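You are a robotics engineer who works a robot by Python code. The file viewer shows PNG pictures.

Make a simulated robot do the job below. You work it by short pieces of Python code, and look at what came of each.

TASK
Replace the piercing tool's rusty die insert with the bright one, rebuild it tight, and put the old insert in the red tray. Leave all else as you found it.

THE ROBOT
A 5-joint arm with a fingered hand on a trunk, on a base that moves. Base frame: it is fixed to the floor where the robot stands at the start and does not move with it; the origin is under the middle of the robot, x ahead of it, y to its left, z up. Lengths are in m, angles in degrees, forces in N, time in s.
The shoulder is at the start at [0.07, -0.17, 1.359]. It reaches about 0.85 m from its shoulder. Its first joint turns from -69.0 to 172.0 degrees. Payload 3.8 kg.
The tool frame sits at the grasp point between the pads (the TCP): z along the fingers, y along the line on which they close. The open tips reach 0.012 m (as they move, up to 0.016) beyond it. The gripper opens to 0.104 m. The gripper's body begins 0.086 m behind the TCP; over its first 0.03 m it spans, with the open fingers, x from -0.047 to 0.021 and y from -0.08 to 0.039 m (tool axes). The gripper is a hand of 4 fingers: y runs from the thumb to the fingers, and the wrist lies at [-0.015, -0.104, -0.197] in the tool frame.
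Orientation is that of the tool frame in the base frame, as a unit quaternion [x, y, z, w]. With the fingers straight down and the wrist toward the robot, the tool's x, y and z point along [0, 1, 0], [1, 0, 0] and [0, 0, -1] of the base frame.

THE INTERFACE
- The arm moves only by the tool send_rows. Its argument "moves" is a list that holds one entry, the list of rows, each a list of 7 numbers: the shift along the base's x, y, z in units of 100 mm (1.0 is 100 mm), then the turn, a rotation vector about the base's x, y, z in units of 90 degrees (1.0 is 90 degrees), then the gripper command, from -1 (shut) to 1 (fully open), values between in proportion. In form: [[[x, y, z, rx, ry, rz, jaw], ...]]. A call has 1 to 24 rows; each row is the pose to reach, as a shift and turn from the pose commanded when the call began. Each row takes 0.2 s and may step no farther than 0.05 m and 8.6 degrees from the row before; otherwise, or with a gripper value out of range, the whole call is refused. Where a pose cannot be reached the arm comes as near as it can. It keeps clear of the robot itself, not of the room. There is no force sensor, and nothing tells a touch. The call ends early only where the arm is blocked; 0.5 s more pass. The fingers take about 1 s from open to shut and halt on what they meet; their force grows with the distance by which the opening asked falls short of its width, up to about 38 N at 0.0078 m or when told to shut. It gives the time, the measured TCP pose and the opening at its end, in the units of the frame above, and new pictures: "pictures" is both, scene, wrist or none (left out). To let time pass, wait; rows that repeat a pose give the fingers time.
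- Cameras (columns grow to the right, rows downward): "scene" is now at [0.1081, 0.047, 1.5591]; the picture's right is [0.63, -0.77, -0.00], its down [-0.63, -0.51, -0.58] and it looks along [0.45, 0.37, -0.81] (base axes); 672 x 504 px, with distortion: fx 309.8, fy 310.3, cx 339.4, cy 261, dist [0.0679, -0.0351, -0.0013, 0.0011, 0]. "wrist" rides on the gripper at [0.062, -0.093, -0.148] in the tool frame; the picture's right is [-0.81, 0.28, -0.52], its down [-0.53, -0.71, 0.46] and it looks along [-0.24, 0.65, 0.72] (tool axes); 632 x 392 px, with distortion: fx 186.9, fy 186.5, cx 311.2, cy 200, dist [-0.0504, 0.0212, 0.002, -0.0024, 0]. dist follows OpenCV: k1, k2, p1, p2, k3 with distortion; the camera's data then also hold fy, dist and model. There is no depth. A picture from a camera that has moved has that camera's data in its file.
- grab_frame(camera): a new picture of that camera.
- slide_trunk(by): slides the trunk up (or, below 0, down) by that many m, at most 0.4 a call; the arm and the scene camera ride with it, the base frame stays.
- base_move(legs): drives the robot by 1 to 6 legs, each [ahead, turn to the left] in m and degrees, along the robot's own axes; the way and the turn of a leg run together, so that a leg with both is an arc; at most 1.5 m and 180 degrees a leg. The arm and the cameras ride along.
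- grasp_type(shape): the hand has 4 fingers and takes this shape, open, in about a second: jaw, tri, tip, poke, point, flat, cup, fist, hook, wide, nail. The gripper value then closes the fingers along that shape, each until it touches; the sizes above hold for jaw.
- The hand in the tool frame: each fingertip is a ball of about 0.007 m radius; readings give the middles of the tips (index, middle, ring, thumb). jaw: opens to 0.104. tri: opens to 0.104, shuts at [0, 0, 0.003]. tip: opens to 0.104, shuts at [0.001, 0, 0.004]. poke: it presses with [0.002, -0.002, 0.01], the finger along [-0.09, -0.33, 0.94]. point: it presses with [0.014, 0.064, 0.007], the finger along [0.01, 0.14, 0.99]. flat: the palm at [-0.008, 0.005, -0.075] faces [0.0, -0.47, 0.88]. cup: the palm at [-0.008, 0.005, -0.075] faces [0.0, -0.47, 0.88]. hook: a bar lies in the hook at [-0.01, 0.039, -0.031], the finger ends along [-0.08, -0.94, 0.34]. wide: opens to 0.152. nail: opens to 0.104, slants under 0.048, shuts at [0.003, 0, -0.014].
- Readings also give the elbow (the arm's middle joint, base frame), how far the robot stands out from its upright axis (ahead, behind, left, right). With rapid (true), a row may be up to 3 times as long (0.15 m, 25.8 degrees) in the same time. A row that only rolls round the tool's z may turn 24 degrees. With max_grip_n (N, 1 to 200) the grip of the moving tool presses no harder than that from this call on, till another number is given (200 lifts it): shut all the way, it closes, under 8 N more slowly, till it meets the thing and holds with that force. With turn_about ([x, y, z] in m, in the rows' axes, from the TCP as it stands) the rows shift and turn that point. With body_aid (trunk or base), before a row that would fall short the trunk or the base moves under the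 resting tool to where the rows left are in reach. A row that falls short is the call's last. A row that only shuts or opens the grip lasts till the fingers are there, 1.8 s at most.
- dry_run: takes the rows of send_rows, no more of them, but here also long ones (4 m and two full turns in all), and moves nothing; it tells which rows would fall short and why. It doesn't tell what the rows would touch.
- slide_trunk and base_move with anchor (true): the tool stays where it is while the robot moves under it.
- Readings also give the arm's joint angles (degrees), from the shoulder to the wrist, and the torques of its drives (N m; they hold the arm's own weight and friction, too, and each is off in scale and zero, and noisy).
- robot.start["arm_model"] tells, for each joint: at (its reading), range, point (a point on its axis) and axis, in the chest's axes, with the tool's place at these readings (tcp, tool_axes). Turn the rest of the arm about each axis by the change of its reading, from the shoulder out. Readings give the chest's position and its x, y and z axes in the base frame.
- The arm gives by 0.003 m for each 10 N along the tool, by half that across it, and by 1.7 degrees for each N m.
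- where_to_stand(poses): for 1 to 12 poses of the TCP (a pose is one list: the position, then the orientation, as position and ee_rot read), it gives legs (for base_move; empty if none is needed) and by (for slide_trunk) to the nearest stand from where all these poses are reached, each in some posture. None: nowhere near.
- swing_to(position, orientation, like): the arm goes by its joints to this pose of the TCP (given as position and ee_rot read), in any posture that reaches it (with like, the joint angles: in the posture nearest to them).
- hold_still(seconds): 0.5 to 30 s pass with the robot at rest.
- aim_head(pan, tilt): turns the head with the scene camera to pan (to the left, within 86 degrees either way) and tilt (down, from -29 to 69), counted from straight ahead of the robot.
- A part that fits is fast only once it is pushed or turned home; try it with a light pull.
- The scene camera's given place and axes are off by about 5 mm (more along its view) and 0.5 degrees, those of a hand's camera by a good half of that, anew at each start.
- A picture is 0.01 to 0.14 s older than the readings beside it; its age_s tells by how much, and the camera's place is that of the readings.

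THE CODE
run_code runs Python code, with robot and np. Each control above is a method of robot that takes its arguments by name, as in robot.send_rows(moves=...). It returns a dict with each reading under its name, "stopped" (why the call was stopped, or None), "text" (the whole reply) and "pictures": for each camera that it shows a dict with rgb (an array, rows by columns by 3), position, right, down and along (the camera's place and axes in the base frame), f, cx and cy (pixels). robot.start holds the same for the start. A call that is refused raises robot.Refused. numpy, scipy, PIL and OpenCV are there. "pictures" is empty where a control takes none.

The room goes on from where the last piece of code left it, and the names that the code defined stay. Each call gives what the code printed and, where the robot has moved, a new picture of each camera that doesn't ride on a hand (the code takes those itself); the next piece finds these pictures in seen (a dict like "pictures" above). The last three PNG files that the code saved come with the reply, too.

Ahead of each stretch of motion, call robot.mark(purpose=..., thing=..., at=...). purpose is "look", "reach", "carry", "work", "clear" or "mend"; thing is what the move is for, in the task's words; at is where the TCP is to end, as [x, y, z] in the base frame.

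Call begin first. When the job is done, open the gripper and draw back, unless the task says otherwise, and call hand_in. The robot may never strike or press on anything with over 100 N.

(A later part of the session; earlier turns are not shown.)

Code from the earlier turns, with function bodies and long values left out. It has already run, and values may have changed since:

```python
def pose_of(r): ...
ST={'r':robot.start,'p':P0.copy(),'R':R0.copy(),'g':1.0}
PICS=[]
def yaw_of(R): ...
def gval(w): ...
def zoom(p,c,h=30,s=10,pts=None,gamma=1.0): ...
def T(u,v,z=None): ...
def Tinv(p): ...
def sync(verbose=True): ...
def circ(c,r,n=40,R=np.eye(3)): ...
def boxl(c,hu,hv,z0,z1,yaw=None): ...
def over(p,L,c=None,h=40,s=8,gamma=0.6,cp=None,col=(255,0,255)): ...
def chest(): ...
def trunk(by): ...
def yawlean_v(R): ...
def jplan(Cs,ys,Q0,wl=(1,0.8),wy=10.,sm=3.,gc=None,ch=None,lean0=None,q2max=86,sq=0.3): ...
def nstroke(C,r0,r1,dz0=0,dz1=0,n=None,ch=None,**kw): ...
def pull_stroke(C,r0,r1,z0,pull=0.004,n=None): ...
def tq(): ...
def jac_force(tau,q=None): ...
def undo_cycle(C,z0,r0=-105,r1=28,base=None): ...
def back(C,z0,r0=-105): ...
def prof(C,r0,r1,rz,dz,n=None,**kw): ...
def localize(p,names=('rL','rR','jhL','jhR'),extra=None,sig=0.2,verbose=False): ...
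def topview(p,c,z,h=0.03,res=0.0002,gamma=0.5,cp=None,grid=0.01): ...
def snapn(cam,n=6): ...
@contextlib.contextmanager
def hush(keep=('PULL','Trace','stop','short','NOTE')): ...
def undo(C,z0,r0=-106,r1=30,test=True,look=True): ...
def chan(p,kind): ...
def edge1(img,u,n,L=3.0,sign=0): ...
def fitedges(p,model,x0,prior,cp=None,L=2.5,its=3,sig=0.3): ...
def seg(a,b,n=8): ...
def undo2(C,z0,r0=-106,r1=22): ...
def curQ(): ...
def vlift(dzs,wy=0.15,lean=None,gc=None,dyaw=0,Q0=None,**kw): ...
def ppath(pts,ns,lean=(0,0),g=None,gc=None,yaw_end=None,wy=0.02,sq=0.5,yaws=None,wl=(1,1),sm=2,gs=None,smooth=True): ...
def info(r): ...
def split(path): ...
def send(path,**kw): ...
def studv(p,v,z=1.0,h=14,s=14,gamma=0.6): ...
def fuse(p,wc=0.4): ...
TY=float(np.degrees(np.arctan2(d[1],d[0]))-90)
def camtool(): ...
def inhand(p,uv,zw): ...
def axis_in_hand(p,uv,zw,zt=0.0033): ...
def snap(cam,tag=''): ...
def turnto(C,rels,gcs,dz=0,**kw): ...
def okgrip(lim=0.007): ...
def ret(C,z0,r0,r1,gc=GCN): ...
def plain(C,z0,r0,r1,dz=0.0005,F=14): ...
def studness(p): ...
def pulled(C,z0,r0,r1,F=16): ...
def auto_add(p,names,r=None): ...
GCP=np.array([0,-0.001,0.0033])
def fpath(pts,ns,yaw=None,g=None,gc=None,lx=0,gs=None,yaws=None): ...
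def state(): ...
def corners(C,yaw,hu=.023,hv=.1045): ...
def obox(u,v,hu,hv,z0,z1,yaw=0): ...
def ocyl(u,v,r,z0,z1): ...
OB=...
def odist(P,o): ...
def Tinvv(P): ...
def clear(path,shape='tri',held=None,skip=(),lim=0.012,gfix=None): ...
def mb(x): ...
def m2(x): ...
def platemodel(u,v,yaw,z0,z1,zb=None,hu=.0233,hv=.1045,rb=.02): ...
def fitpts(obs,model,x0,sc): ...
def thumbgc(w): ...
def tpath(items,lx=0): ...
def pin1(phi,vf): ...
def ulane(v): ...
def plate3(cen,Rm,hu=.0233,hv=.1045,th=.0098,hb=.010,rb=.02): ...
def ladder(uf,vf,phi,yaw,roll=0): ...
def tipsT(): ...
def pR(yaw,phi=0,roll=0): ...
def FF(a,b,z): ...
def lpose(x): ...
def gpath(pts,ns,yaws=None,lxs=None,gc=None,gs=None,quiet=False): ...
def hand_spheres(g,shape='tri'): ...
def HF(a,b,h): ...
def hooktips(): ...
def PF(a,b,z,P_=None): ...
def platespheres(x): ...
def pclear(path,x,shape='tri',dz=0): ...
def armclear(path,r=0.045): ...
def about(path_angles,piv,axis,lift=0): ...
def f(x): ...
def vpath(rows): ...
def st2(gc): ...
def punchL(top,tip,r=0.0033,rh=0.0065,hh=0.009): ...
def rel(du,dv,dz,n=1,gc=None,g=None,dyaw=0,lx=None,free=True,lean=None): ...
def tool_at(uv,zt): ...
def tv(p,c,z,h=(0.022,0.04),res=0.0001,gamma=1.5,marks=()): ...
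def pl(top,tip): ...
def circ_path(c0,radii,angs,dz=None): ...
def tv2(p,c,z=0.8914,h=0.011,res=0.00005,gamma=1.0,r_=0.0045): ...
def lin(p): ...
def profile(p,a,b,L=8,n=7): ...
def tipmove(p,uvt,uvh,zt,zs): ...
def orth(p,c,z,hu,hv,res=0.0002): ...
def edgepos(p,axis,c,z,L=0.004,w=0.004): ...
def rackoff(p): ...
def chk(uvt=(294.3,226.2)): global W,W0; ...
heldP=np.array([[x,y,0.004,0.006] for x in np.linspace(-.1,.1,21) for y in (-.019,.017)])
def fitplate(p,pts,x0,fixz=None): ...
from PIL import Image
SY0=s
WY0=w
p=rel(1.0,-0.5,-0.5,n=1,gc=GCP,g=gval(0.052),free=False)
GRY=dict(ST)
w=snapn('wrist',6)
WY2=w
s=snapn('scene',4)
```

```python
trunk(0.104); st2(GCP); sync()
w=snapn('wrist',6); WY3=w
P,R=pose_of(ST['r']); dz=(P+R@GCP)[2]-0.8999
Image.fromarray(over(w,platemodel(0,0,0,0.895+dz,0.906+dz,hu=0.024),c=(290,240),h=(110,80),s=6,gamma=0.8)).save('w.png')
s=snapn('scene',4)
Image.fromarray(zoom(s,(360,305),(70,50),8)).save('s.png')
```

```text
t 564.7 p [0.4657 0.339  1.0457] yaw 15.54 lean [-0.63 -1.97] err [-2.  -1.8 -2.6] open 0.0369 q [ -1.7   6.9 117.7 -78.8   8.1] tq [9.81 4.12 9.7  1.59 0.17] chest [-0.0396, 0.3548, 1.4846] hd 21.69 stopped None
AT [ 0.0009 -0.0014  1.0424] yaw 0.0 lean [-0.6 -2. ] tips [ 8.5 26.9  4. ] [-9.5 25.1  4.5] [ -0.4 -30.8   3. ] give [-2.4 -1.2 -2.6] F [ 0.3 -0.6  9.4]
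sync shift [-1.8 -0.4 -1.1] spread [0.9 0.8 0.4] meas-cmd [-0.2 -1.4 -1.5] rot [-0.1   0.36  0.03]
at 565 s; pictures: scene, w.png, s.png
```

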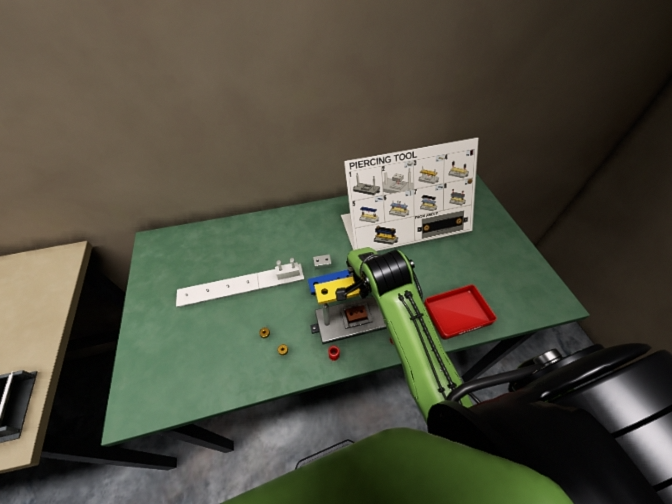

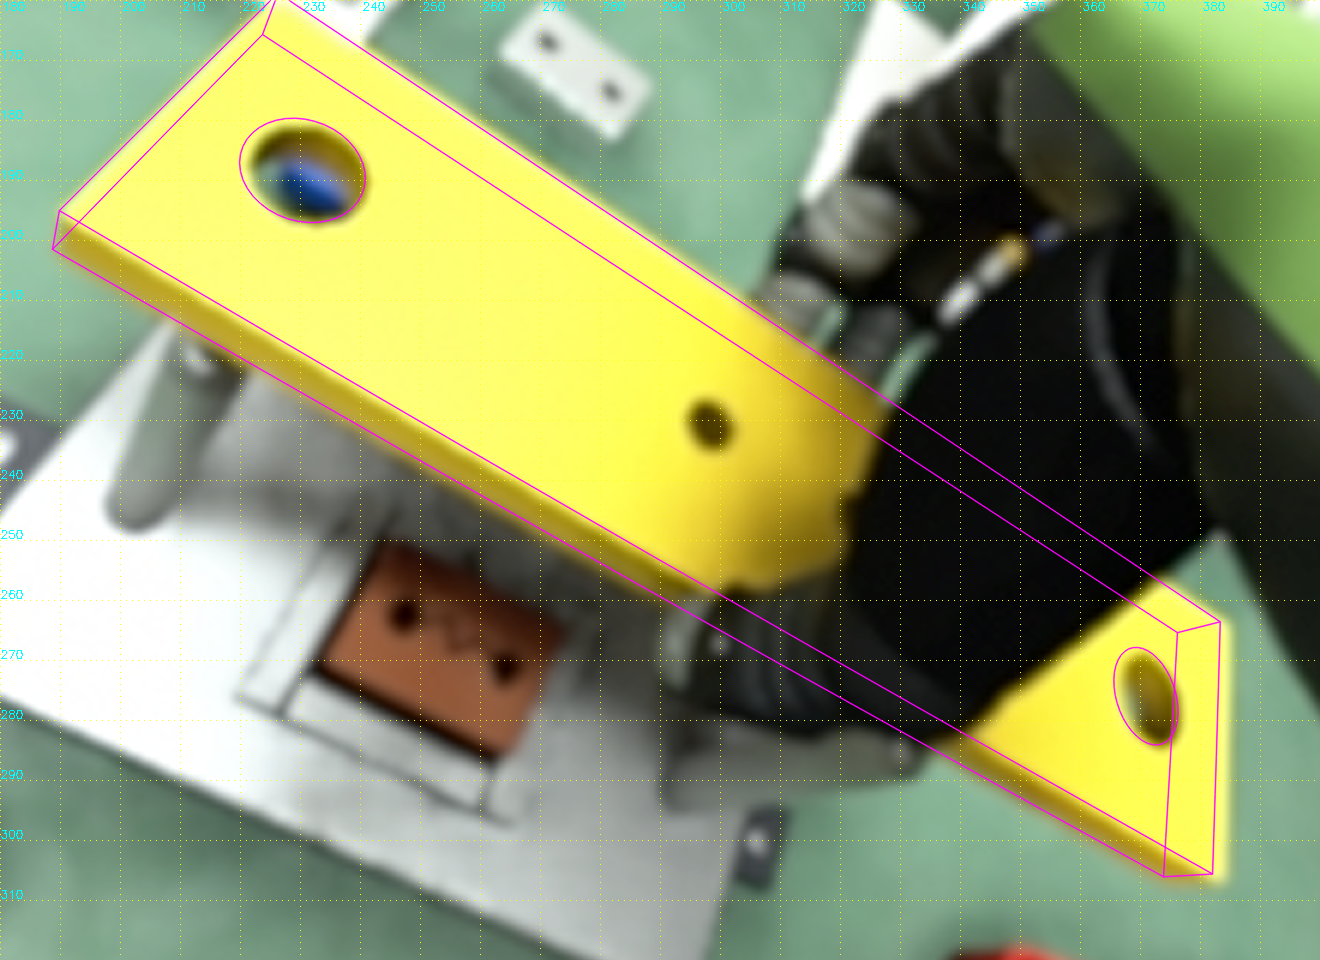

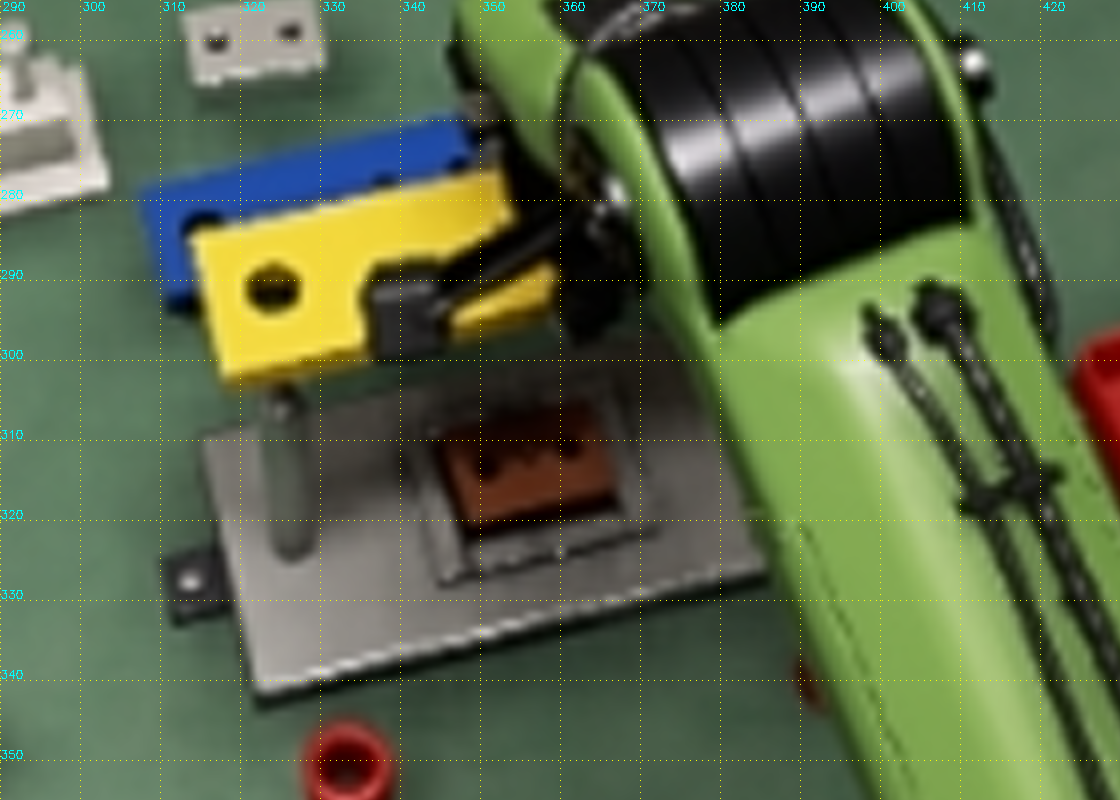

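```python
Image.fromarray(zoom(WY0,(440,50),(45,40),14,gamma=1.6)).save('w.png')
Image.fromarray(zoom(SY0,(425,135),(50,30),14,gamma=1.3)).save('s.png')
print([k for k in PICS][:60] if isinstance(PICS,dict) else len(PICS))
```

```text
227
at 565 s; pictures: w.png, s.png
```

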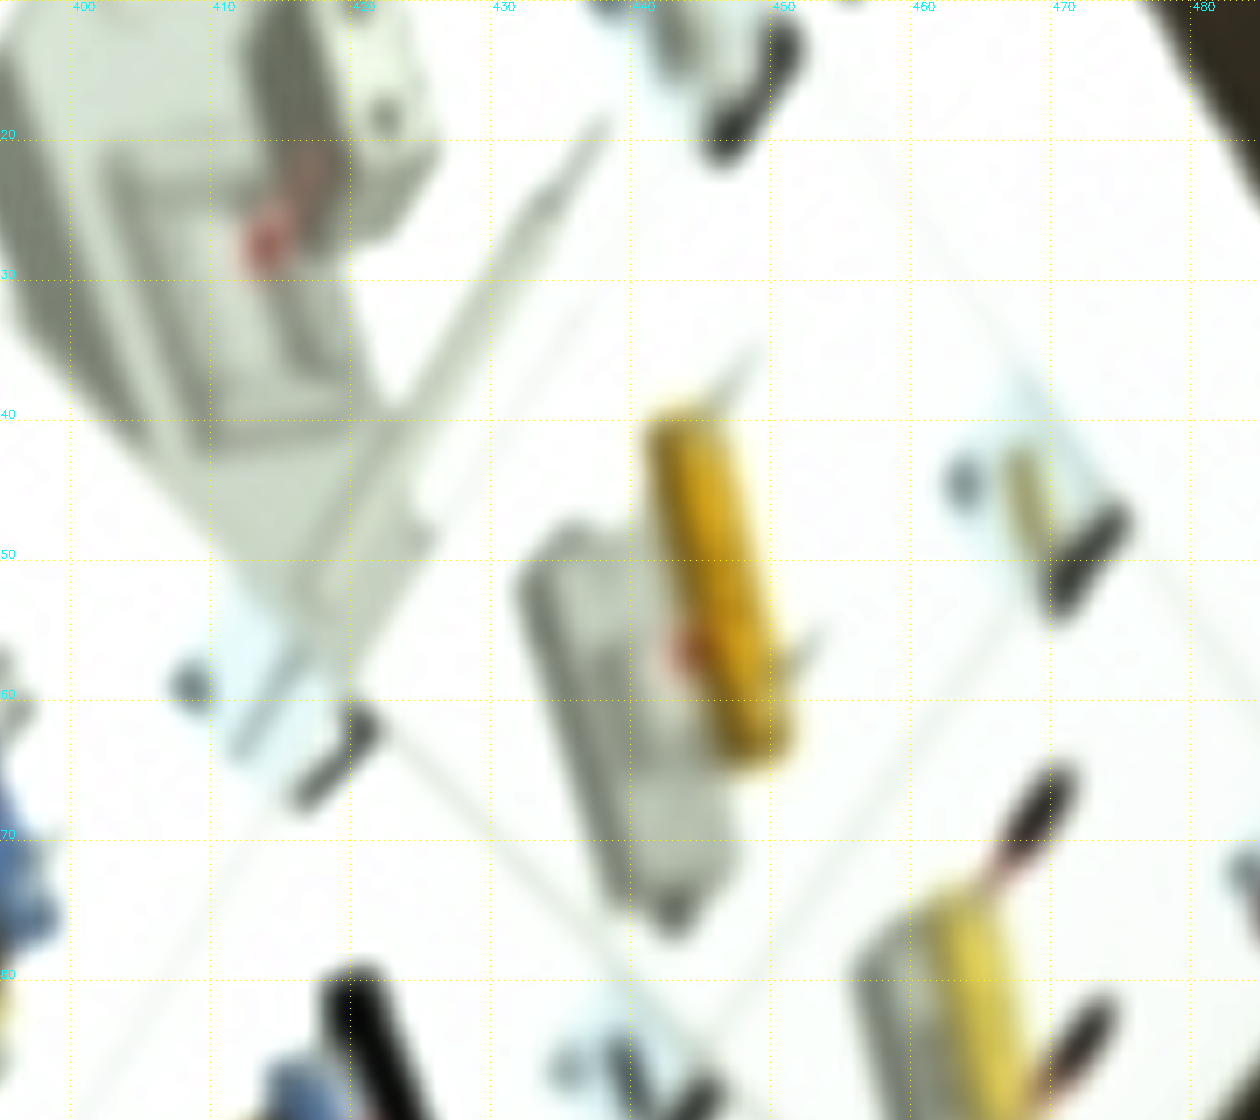

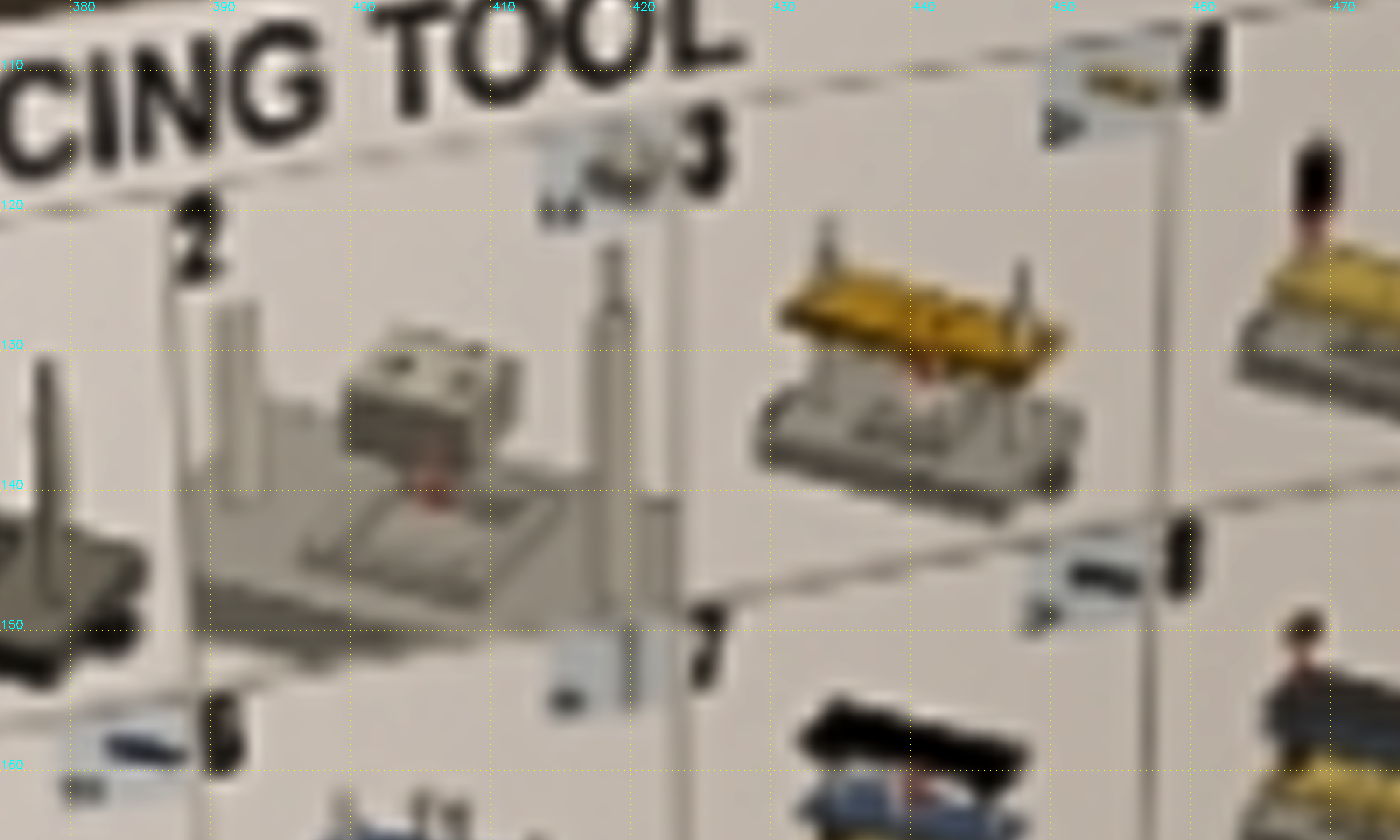

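```python
OB.pop('yellow')
path=gpath([T(0.06,0.002,1.044),T(0.11,0.005,1.04),T(0.1285,0.0055,1.03)],[3,2,2],yaws=[0.3,0.8,1.0],lxs=-1,gc=GCP)
clear(path,held=heldP,gfix=gval(0.04),lim=0.03)
send(path); st2(GCP)
P,R=pose_of(ST['r']); zc=(P+R@GCP)[2]
trunk(0.912-zc); st2(GCP); sync()
w=snapn('wrist',6); s=snapn('scene',4)
P,R=pose_of(ST['r']); c=Tinv(P+R@GCP)
L=platemodel(c[0]-0.0018,c[1],yaw_of(R)-TY,c[2]-0.005,c[2]+0.006,hu=0.024)+platemodel(0.126,0.0055,1.2,0.877,0.887,hu=0.024)
Image.fromarray(over(w,L,c=(290,240),h=(110,80),s=6,gamma=0.8)).save('w.png')
Image.fromarray(over(s,L,c=(340,250),h=(55,35),s=11,gamma=0.8)).save('s.png')
```

```text
yaw [0.1 0.2 0.3 0.5 0.8 0.9 1. ] lx [-1. -1. -1. -1. -1. -1. -1.] ly [-2.1 -2.2 -2.3 -2.4 -2.5 -2.5 -2.5] q [ 18.   6.  89. -70.   4.]
clearances mm: {}
t 567.2 p [0.5877 0.3792 1.0336] yaw 16.28 lean [-0.89 -2.34] err [ 0.9 -0.6  0.3] open 0.037 q [ 18.4   5.5  89.3 -70.1   4.6] tq [14.91  3.61  9.75  1.61  0.15] chest [-0.0393, 0.355, 1.4845] hd 21.69 stopped None
AT [0.1292 0.0047 1.0303] yaw 0.8 lean [-0.9 -2.3] tips [ 8.5 26.9  4. ] [-9.5 25.1  4.5] [ -0.4 -30.8   3. ] give [ 0.7 -0.8  0.3] F [ 0.4  0.1 11.9]
t 569.2 p [0.5873 0.38   0.9158] yaw 16.28 lean [-0.89 -2.34] err [0.5 0.2 0.8] open 0.037 q [ 18.4   5.4  89.3 -70.1   4.6] tq [14.43  2.59  9.21  1.79  0.15] chest [-0.0402, 0.3548, 1.3657] hd 21.69 stopped None
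AT [0.129  0.0056 0.9125] yaw 0.8 lean [-0.9 -2.3] tips [ 8.5 26.9  4. ] [-9.5 25.1  4.5] [ -0.4 -30.8   3. ] give [0.5 0.  0.8] F [1.8 1.9 9.5]
sync shift [-0.2  0.7  0.1] spread [0.8 0.8 0.4] meas-cmd [ 0.6 -0.5  0.6] rot [ 0.15  0.15 -0.22]
at 569 s; pictures: scene, w.png, s.png
```

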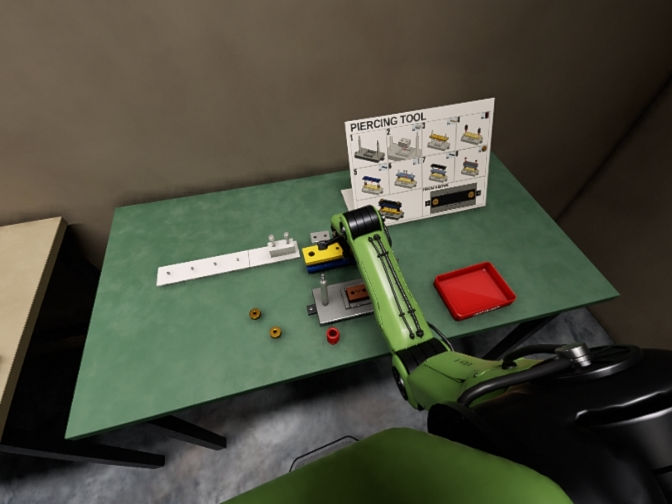

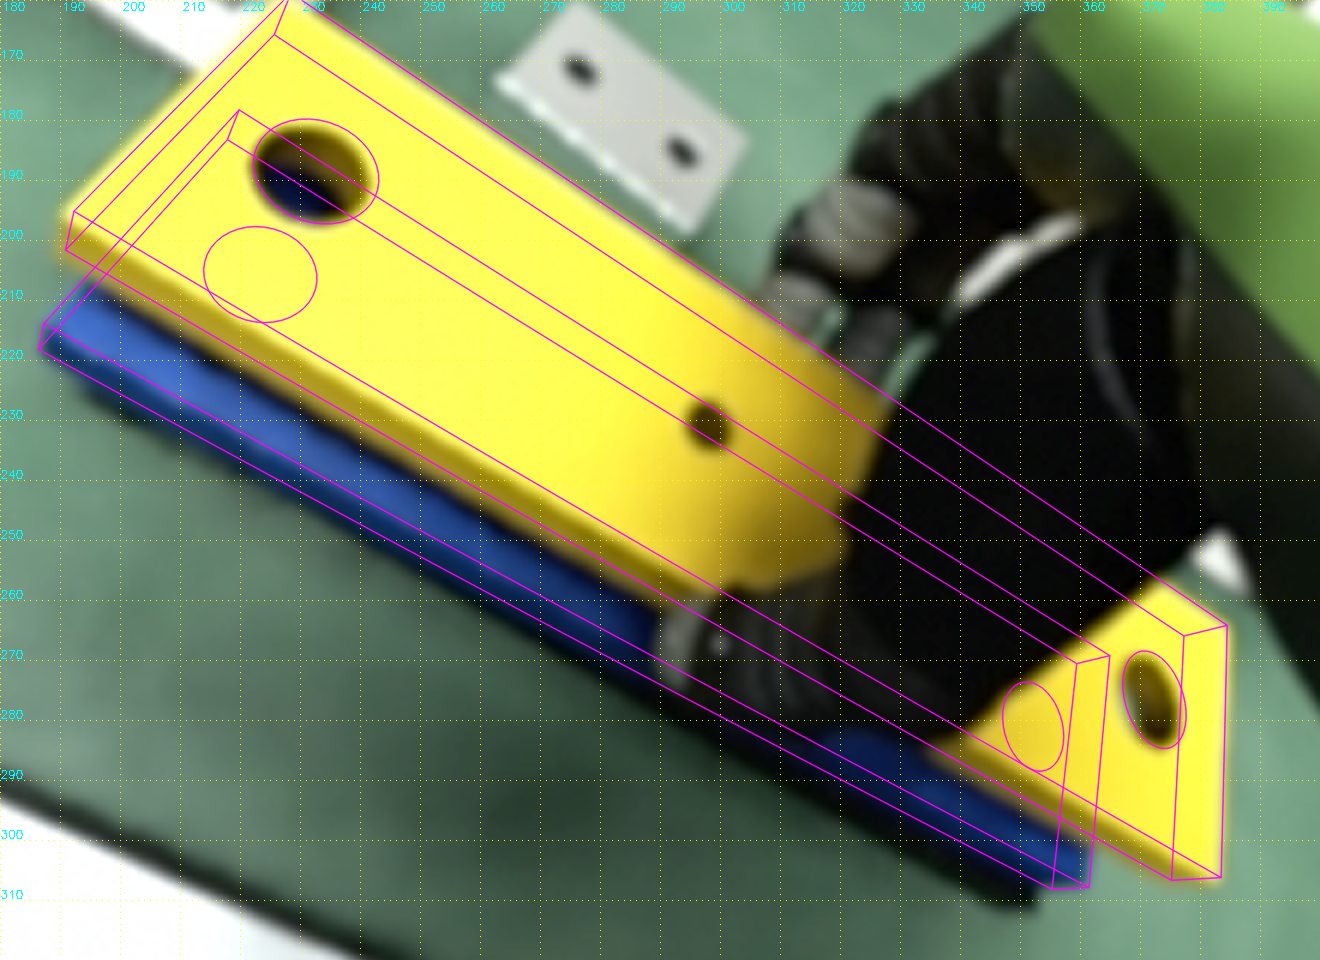

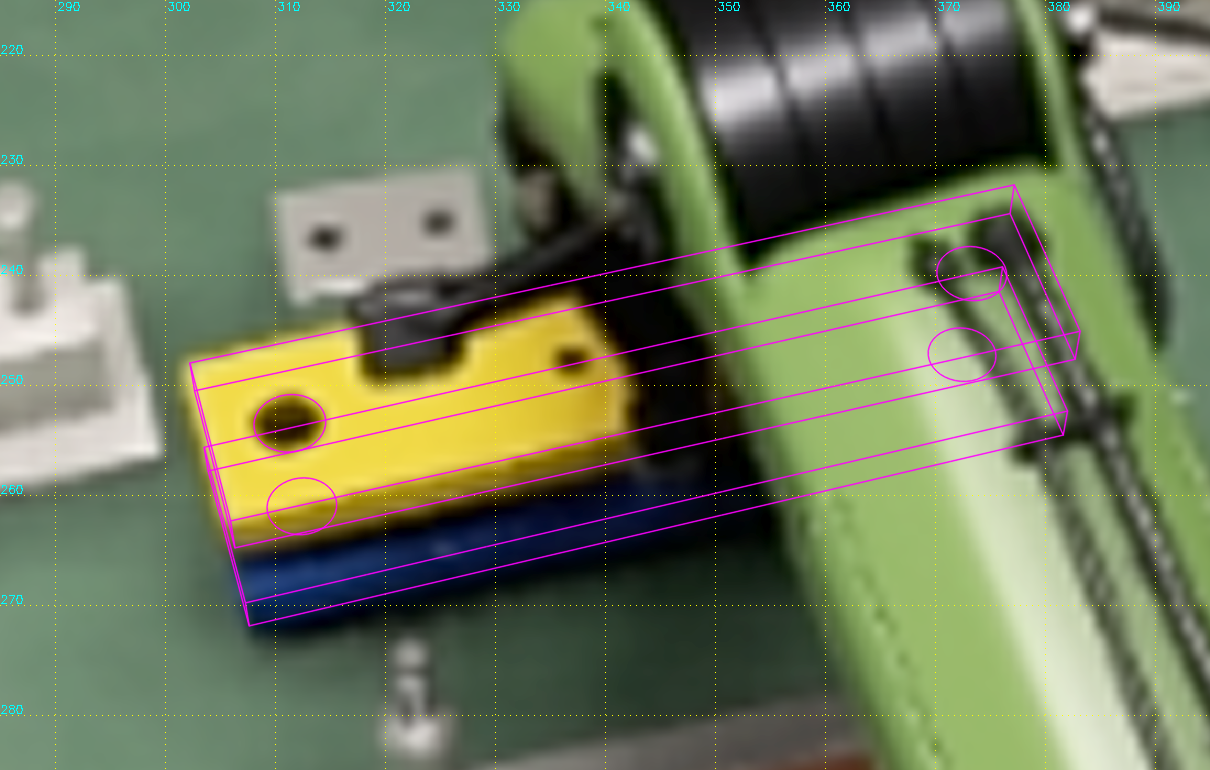

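```python
trunk(-0.019); st2(GCP)
```

```text
t 570.0 p [0.586  0.3793 0.8964] yaw 16.28 lean [-0.89 -2.34] err [-0.7 -1.2  0.2] open 0.0369 q [ 18.5   5.5  89.3 -70.2   4.6] tq [14.83  3.62  9.26  1.62  0.17] chest [-0.0395, 0.355, 1.3468] hd 21.69 stopped None
AT [0.1276 0.0052 0.8931] yaw 0.8 lean [-0.9 -2.3] tips [ 9.  26.2  4.7] [-8.2 25.7  3.4] [ -0.4 -30.8   3. ] give [-1.  -1.   0.2] F [ 1.4  0.4 10.5]
at 570 s; pictures: scene
```

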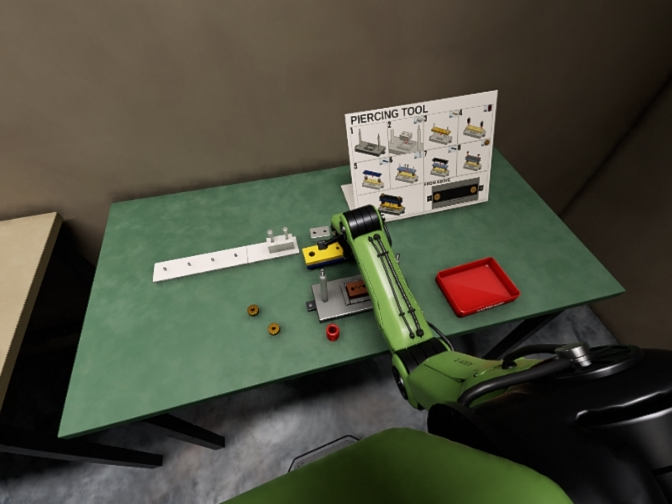

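```python
trunk(-0.004); st2(GCP)
w=snapn('wrist',6)
P,R=pose_of(ST['r']); c=Tinv(P+R@GCP)
L=platemodel(c[0]-0.0018,c[1],yaw_of(R)-TY,c[2]-0.005,c[2]+0.006,hu=0.024)
Image.fromarray(over(w,L,c=(290,240),h=(110,80),s=6,gamma=0.8)).save('w.png')
```

```text
t 570.7 p [0.5867 0.3799 0.8961] yaw 16.28 lean [-0.89 -2.34] err [ 0.  -0.6  3.9] open 0.0372 q [ 18.6   5.4  89.7 -70.7   4.7] tq [11.51  3.37  7.26  1.16  0.13] chest [-0.0389, 0.3546, 1.3427] hd 21.69 stopped None
AT [0.1284 0.0056 0.8928] yaw 0.8 lean [-0.9 -2.3] tips [ 8.8 25.4  3.5] [-8.2 25.7  3.4] [ -1.1 -31.2   3.3] give [-0.1 -0.6  3.9] F [1.8 0.7 4.6]
at 571 s; pictures: scene, w.png
```

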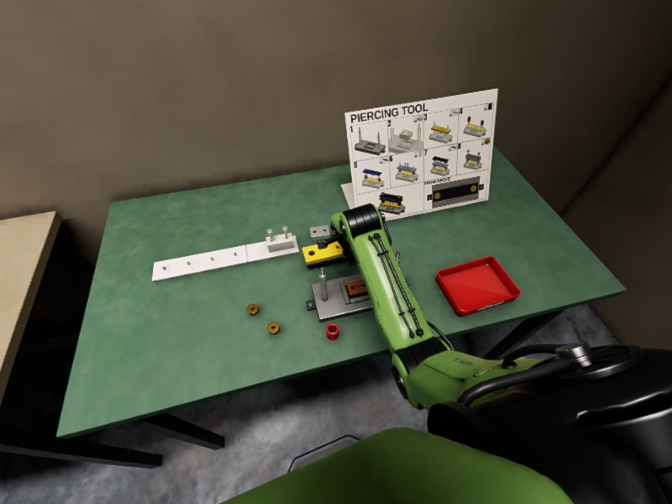

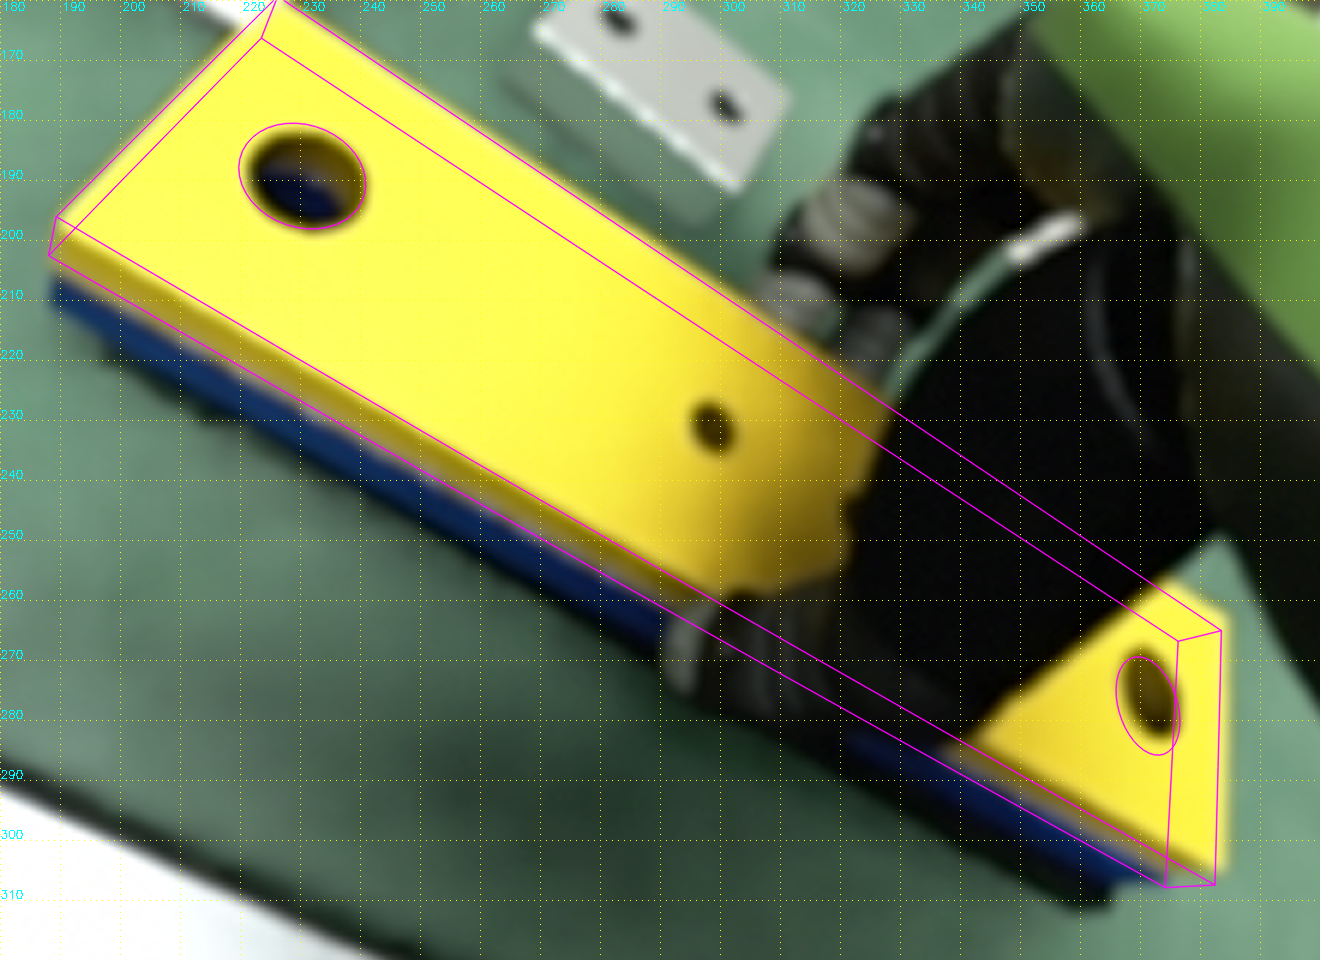

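```python
P,R=pose_of(ST['r']); YELm=Tinv(P+R@GCP); sync(); YELcmd=dict(ST); YELcmd['chest']=chest()[0].copy(); WY4=w
L=boxl(T(0,0),0.0178,0.027,0.876,0.894)+boxl(T(0,0),0.03,0.039,0.871,0.876)+[circ(T(0,0.015,0.894),0.0043),circ(T(0,-0.015,0.894),0.0043)]
Image.fromarray(over(WY3,L,c=(250,268),h=(40,35),s=14,gamma=0.9)).save('w.png')
Image.fromarray(over(WY2,L,c=(270,268),h=(40,35),s=14,gamma=0.9)).save('w2.png')
s=snapn('scene',6)
Image.fromarray(over(s,L,c=(355,290),h=(30,25),s=18,gamma=0.8)).save('s.png')
```

```text
sync shift [ 0.2  0.1 -0.2] spread [0.5 0.3 0.5] meas-cmd [-0.2 -0.7  4.1] rot [ 0.15  0.15 -0.22]
at 571 s; pictures: scene, w.png, w2.png, s.png
```

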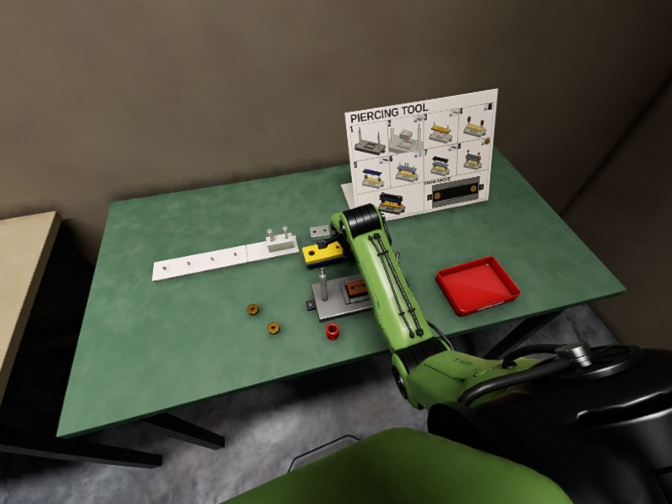

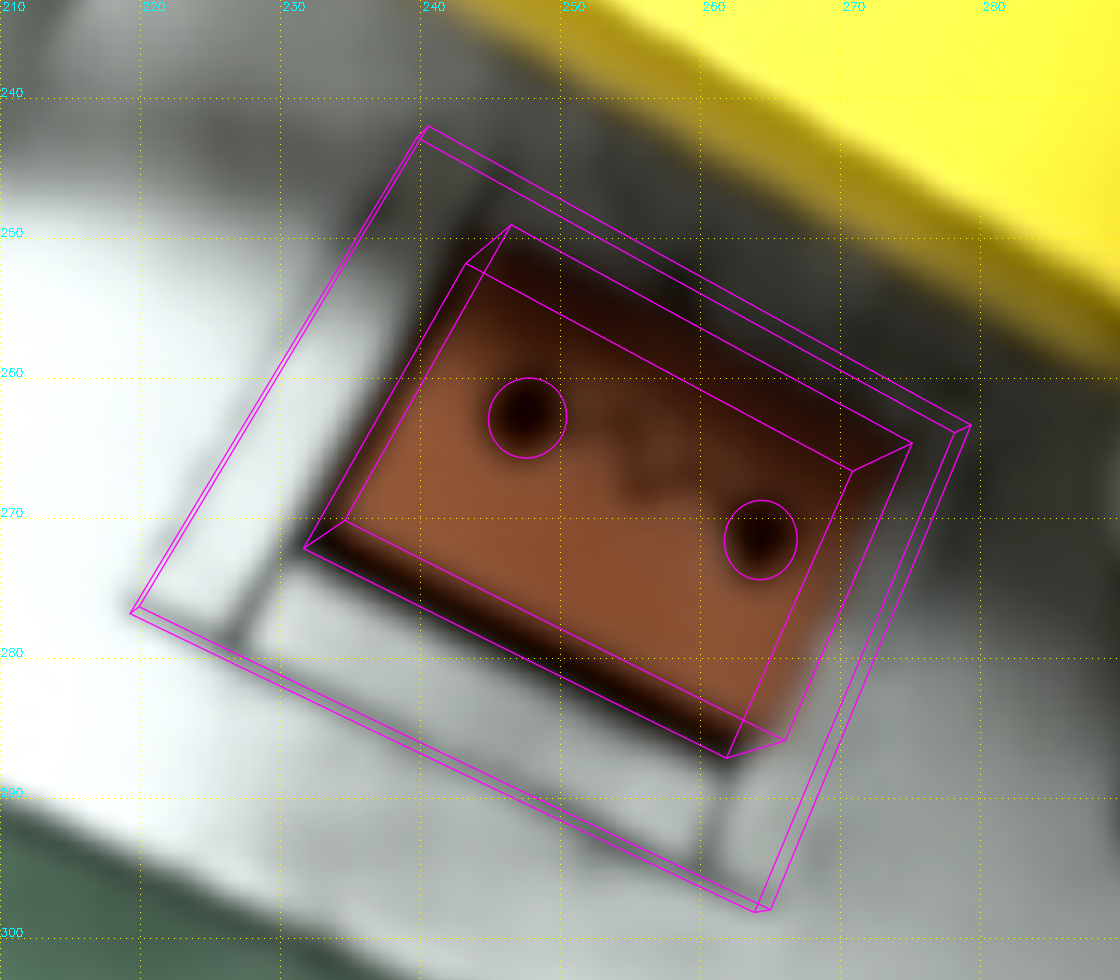

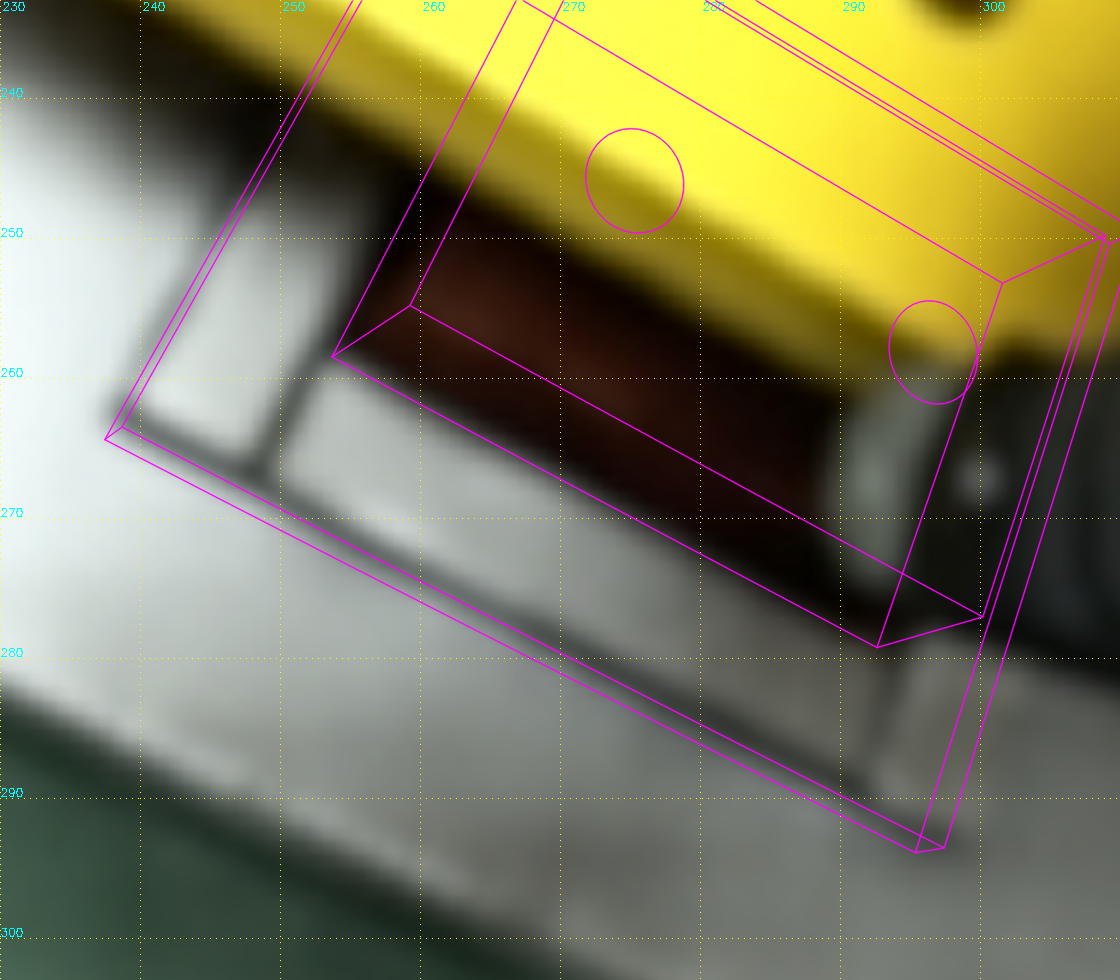

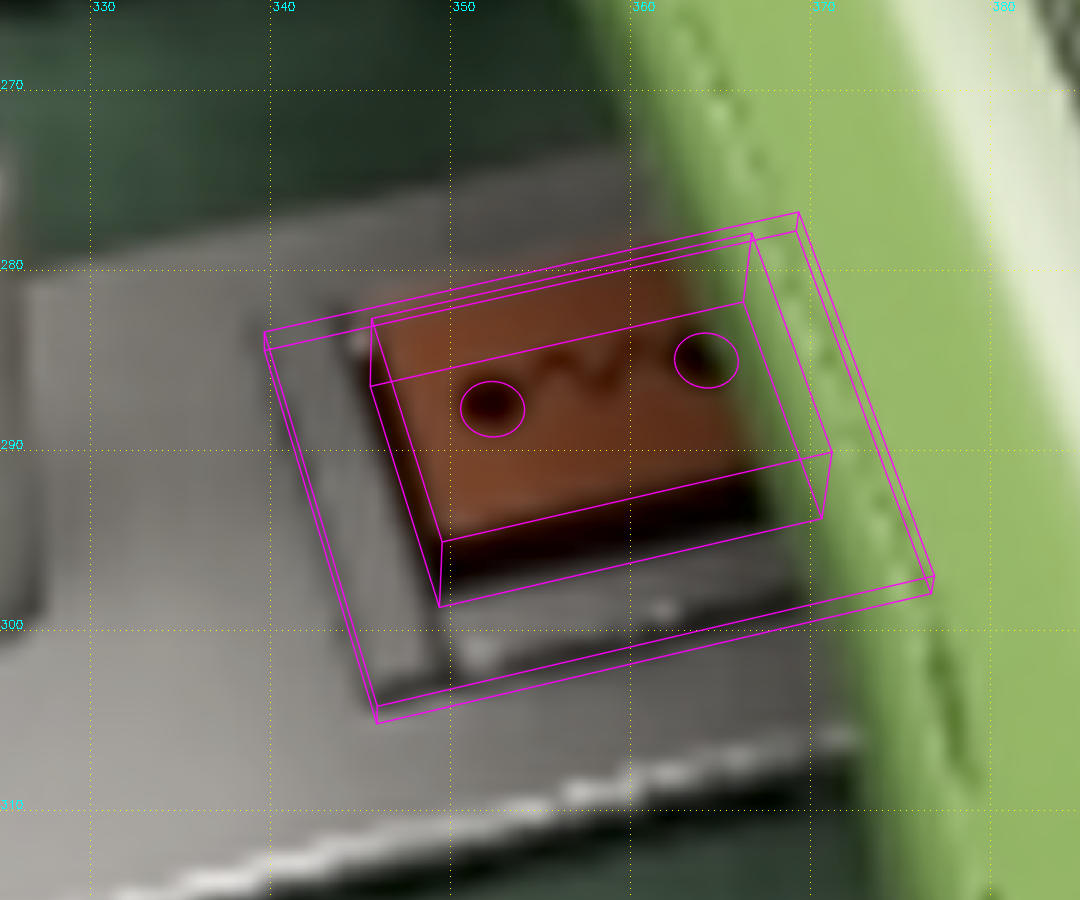

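```python
OB['black']=('b',0.1275,0.005,0.025,0.106,0.85,0.8995,0)
OB['old']=('b',0,0,0.018,0.027,0.87,0.8945,0); OB['frame']=('b',0,0,0.030,0.039,0.87,0.878,0)
a=ST['p']+ST['R']@GCP
path=gpath([a+[0,0,0.027],T(0.10,0.004,0.935),T(0.03,0.001,0.932),T(0.005,0,0.922),T(0.001,0,0.904)],[1,1,2,1,1],yaws=[0.8,0.6,0.2,0,0],lxs=[-1,-0.8,-0.3,0,0],gc=GCP,gs=[gval(0.06),gval(0.058),gval(0.052),gval(0.05),gval(0.05)])
clear(path,lim=0.02)
robot.mark(purpose="clear",thing="yellow plate",at=list(map(float,a+[0,0,0.027])))
send([(ST['p']+[0,0,0.001],ST['R'],gval(0.058))])
robot.mark(purpose="reach",thing="rusty die insert",at=list(map(float,T(0.001,0,0.887))))
send(path); t0=tq(); st2(GCP)
w=snapn('wrist',8); WO0=w
L=boxl(T(0,0),0.0178,0.027,0.878,0.894)+boxl(T(0,0),0.03,0.039,0.873,0.878)+[circ(T(0,0.015,0.894),0.0043),circ(T(0,-0.015,0.894),0.0043)]
Image.fromarray(over(w,L,c=(295,238),h=(55,45),s=11,gamma=0.9)).save('w.png')
```

```text
yaw [ 0.8  0.6  0.4  0.2 -0.  -0. ] lx [-1.  -0.8 -0.6 -0.3 -0.  -0. ] ly [-2.5 -2.8 -2.7 -2.6 -2.4 -2.1] q [ -1.   7. 118. -80.   8.]
clearances mm: {'black/thumb': (np.float64(3.0), 0), 'black/finger': (np.float64(7.4), 0), 'old/thumb': (np.float64(8.5), 5), 'old/finger': (np.float64(11.1), 5), 'frame/finger': (np.float64(18.3), 5), 'frame/thumb': (np.float64(19.3), 5)}
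t 572.1 p [0.5869 0.3804 0.8931] yaw 16.28 lean [-0.89 -2.34] err [-0.  -0.2  0.1] open 0.0582 q [ 18.6   5.5  89.1 -70.2   4.6] tq [11.85  3.55  6.18  0.8   0.09] chest [-0.0412, 0.3537, 1.3436] hd 21.69 stopped None
t 573.9 p [0.463  0.3388 0.9078] yaw 15.52 lean [ 0.31 -2.25] err [-2.5 -1.6  0.5] open 0.0481 q [ -1.3   6.9 118.  -80.4   7.8] tq [5.72 3.53 5.79 0.86 0.09] chest [-0.0413, 0.3538, 1.3436] hd 21.69 stopped None
AT [-0.0019 -0.0009  0.9045] yaw 0.0 lean [ 0.3 -2.2] tips [ 9.2 32.6  4.1] [-9.8 31.8  4.7] [ -0.2 -32.9   3.5] give [-2.8 -0.9  0.5] F [0. 0. 0.]
at 574 s; pictures: scene, w.png
```

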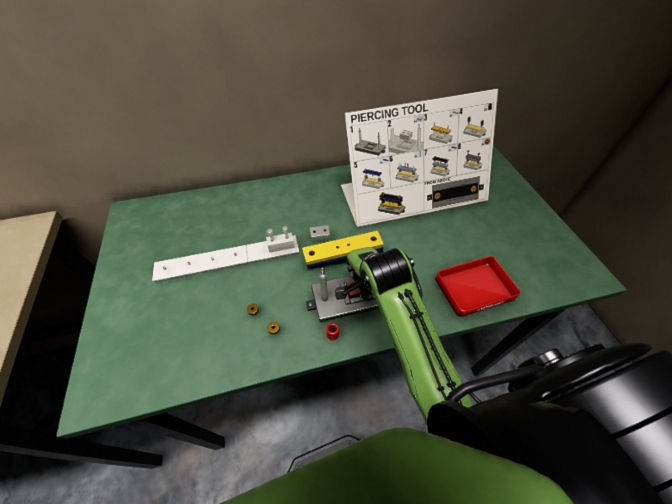

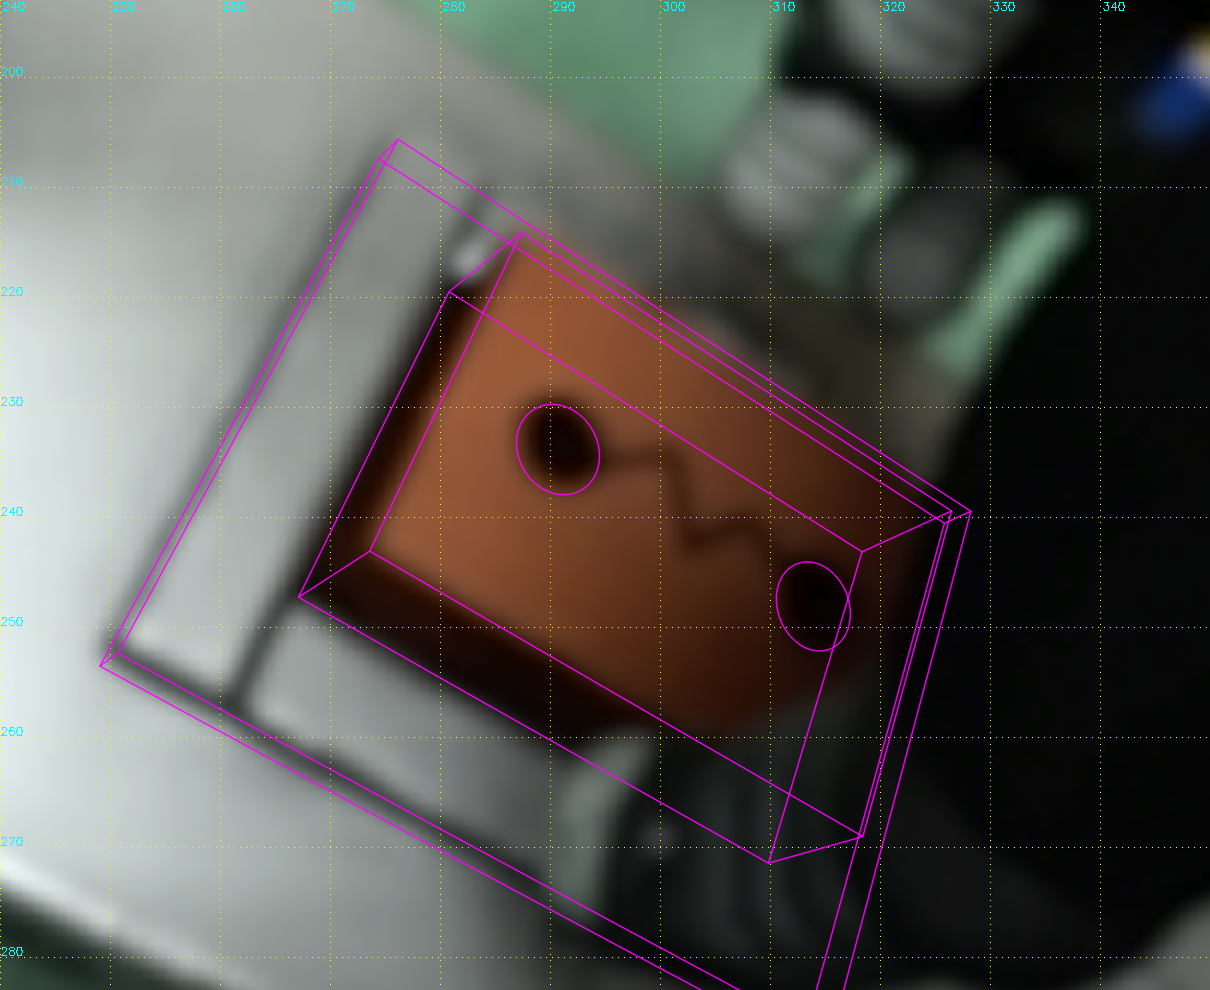

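```python
sync()
p=gpath([T(0.003,0.0005,0.8872)],[2],yaws=0,lxs=0,gc=GCP,gs=gval(0.046))
send(p); t0=tq(); st2(GCP)
send([(ST['p'],ST['R'],-1.)]*2,max_grip_n=15); st2(GCP)
w=snapn('wrist',8); WO1=w
Image.fromarray(over(w,L,c=(300,235),h=(55,45),s=11,gamma=0.9)).save('w.png')
```

```text
sync shift [ 0.  -0.1  0.2] spread [0.9 0.7 0.6] meas-cmd [-2.5 -1.5  0.3] rot [-0.24  0.25  0.02]
yaw [-0. -0.] lx [-0. -0.] ly [-2.  -1.8] q [ -2.   7. 115. -77.   8.]
t 574.8 p [0.4657 0.3413 0.892 ] yaw 15.53 lean [ 0.08 -1.79] err [-1.6 -0.1  1.5] open 0.0453 q [ -1.7   6.5 115.1 -77.    7.9] tq [4.85 1.91 4.9  0.16 0.01] chest [-0.0416, 0.3536, 1.3436] hd 21.69 stopped None
AT [0.0014 0.0008 0.8887] yaw 0.0 lean [ 0.1 -1.8] tips [ 9.9 30.5  3.3] [-9.  30.6  4.4] [ -1.2 -29.2   2.7] give [-1.6  0.3  1.5] F [0. 0. 0.]
t 575.9 p [0.4658 0.3416 0.8921] yaw 15.43 lean [ 0.08 -1.79] err [-1.5  0.2  1.6] open 0.0339 q [ -1.6   6.5 115.1 -77.1   7.9] tq [3.9  2.48 5.11 0.41 0.07] chest [-0.0414, 0.3537, 1.3435] hd 21.69 stopped None
AT [0.0016 0.0011 0.8888] yaw -0.1 lean [ 0.1 -1.8] tips [ 9.  25.6  4.9] [-6.9 20.4  4. ] [ -0.6 -26.2   3.1] give [-1.4  0.6  1.6] F [ 0.6 -0.1 -0.3]
at 576 s; pictures: scene, w.png
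```

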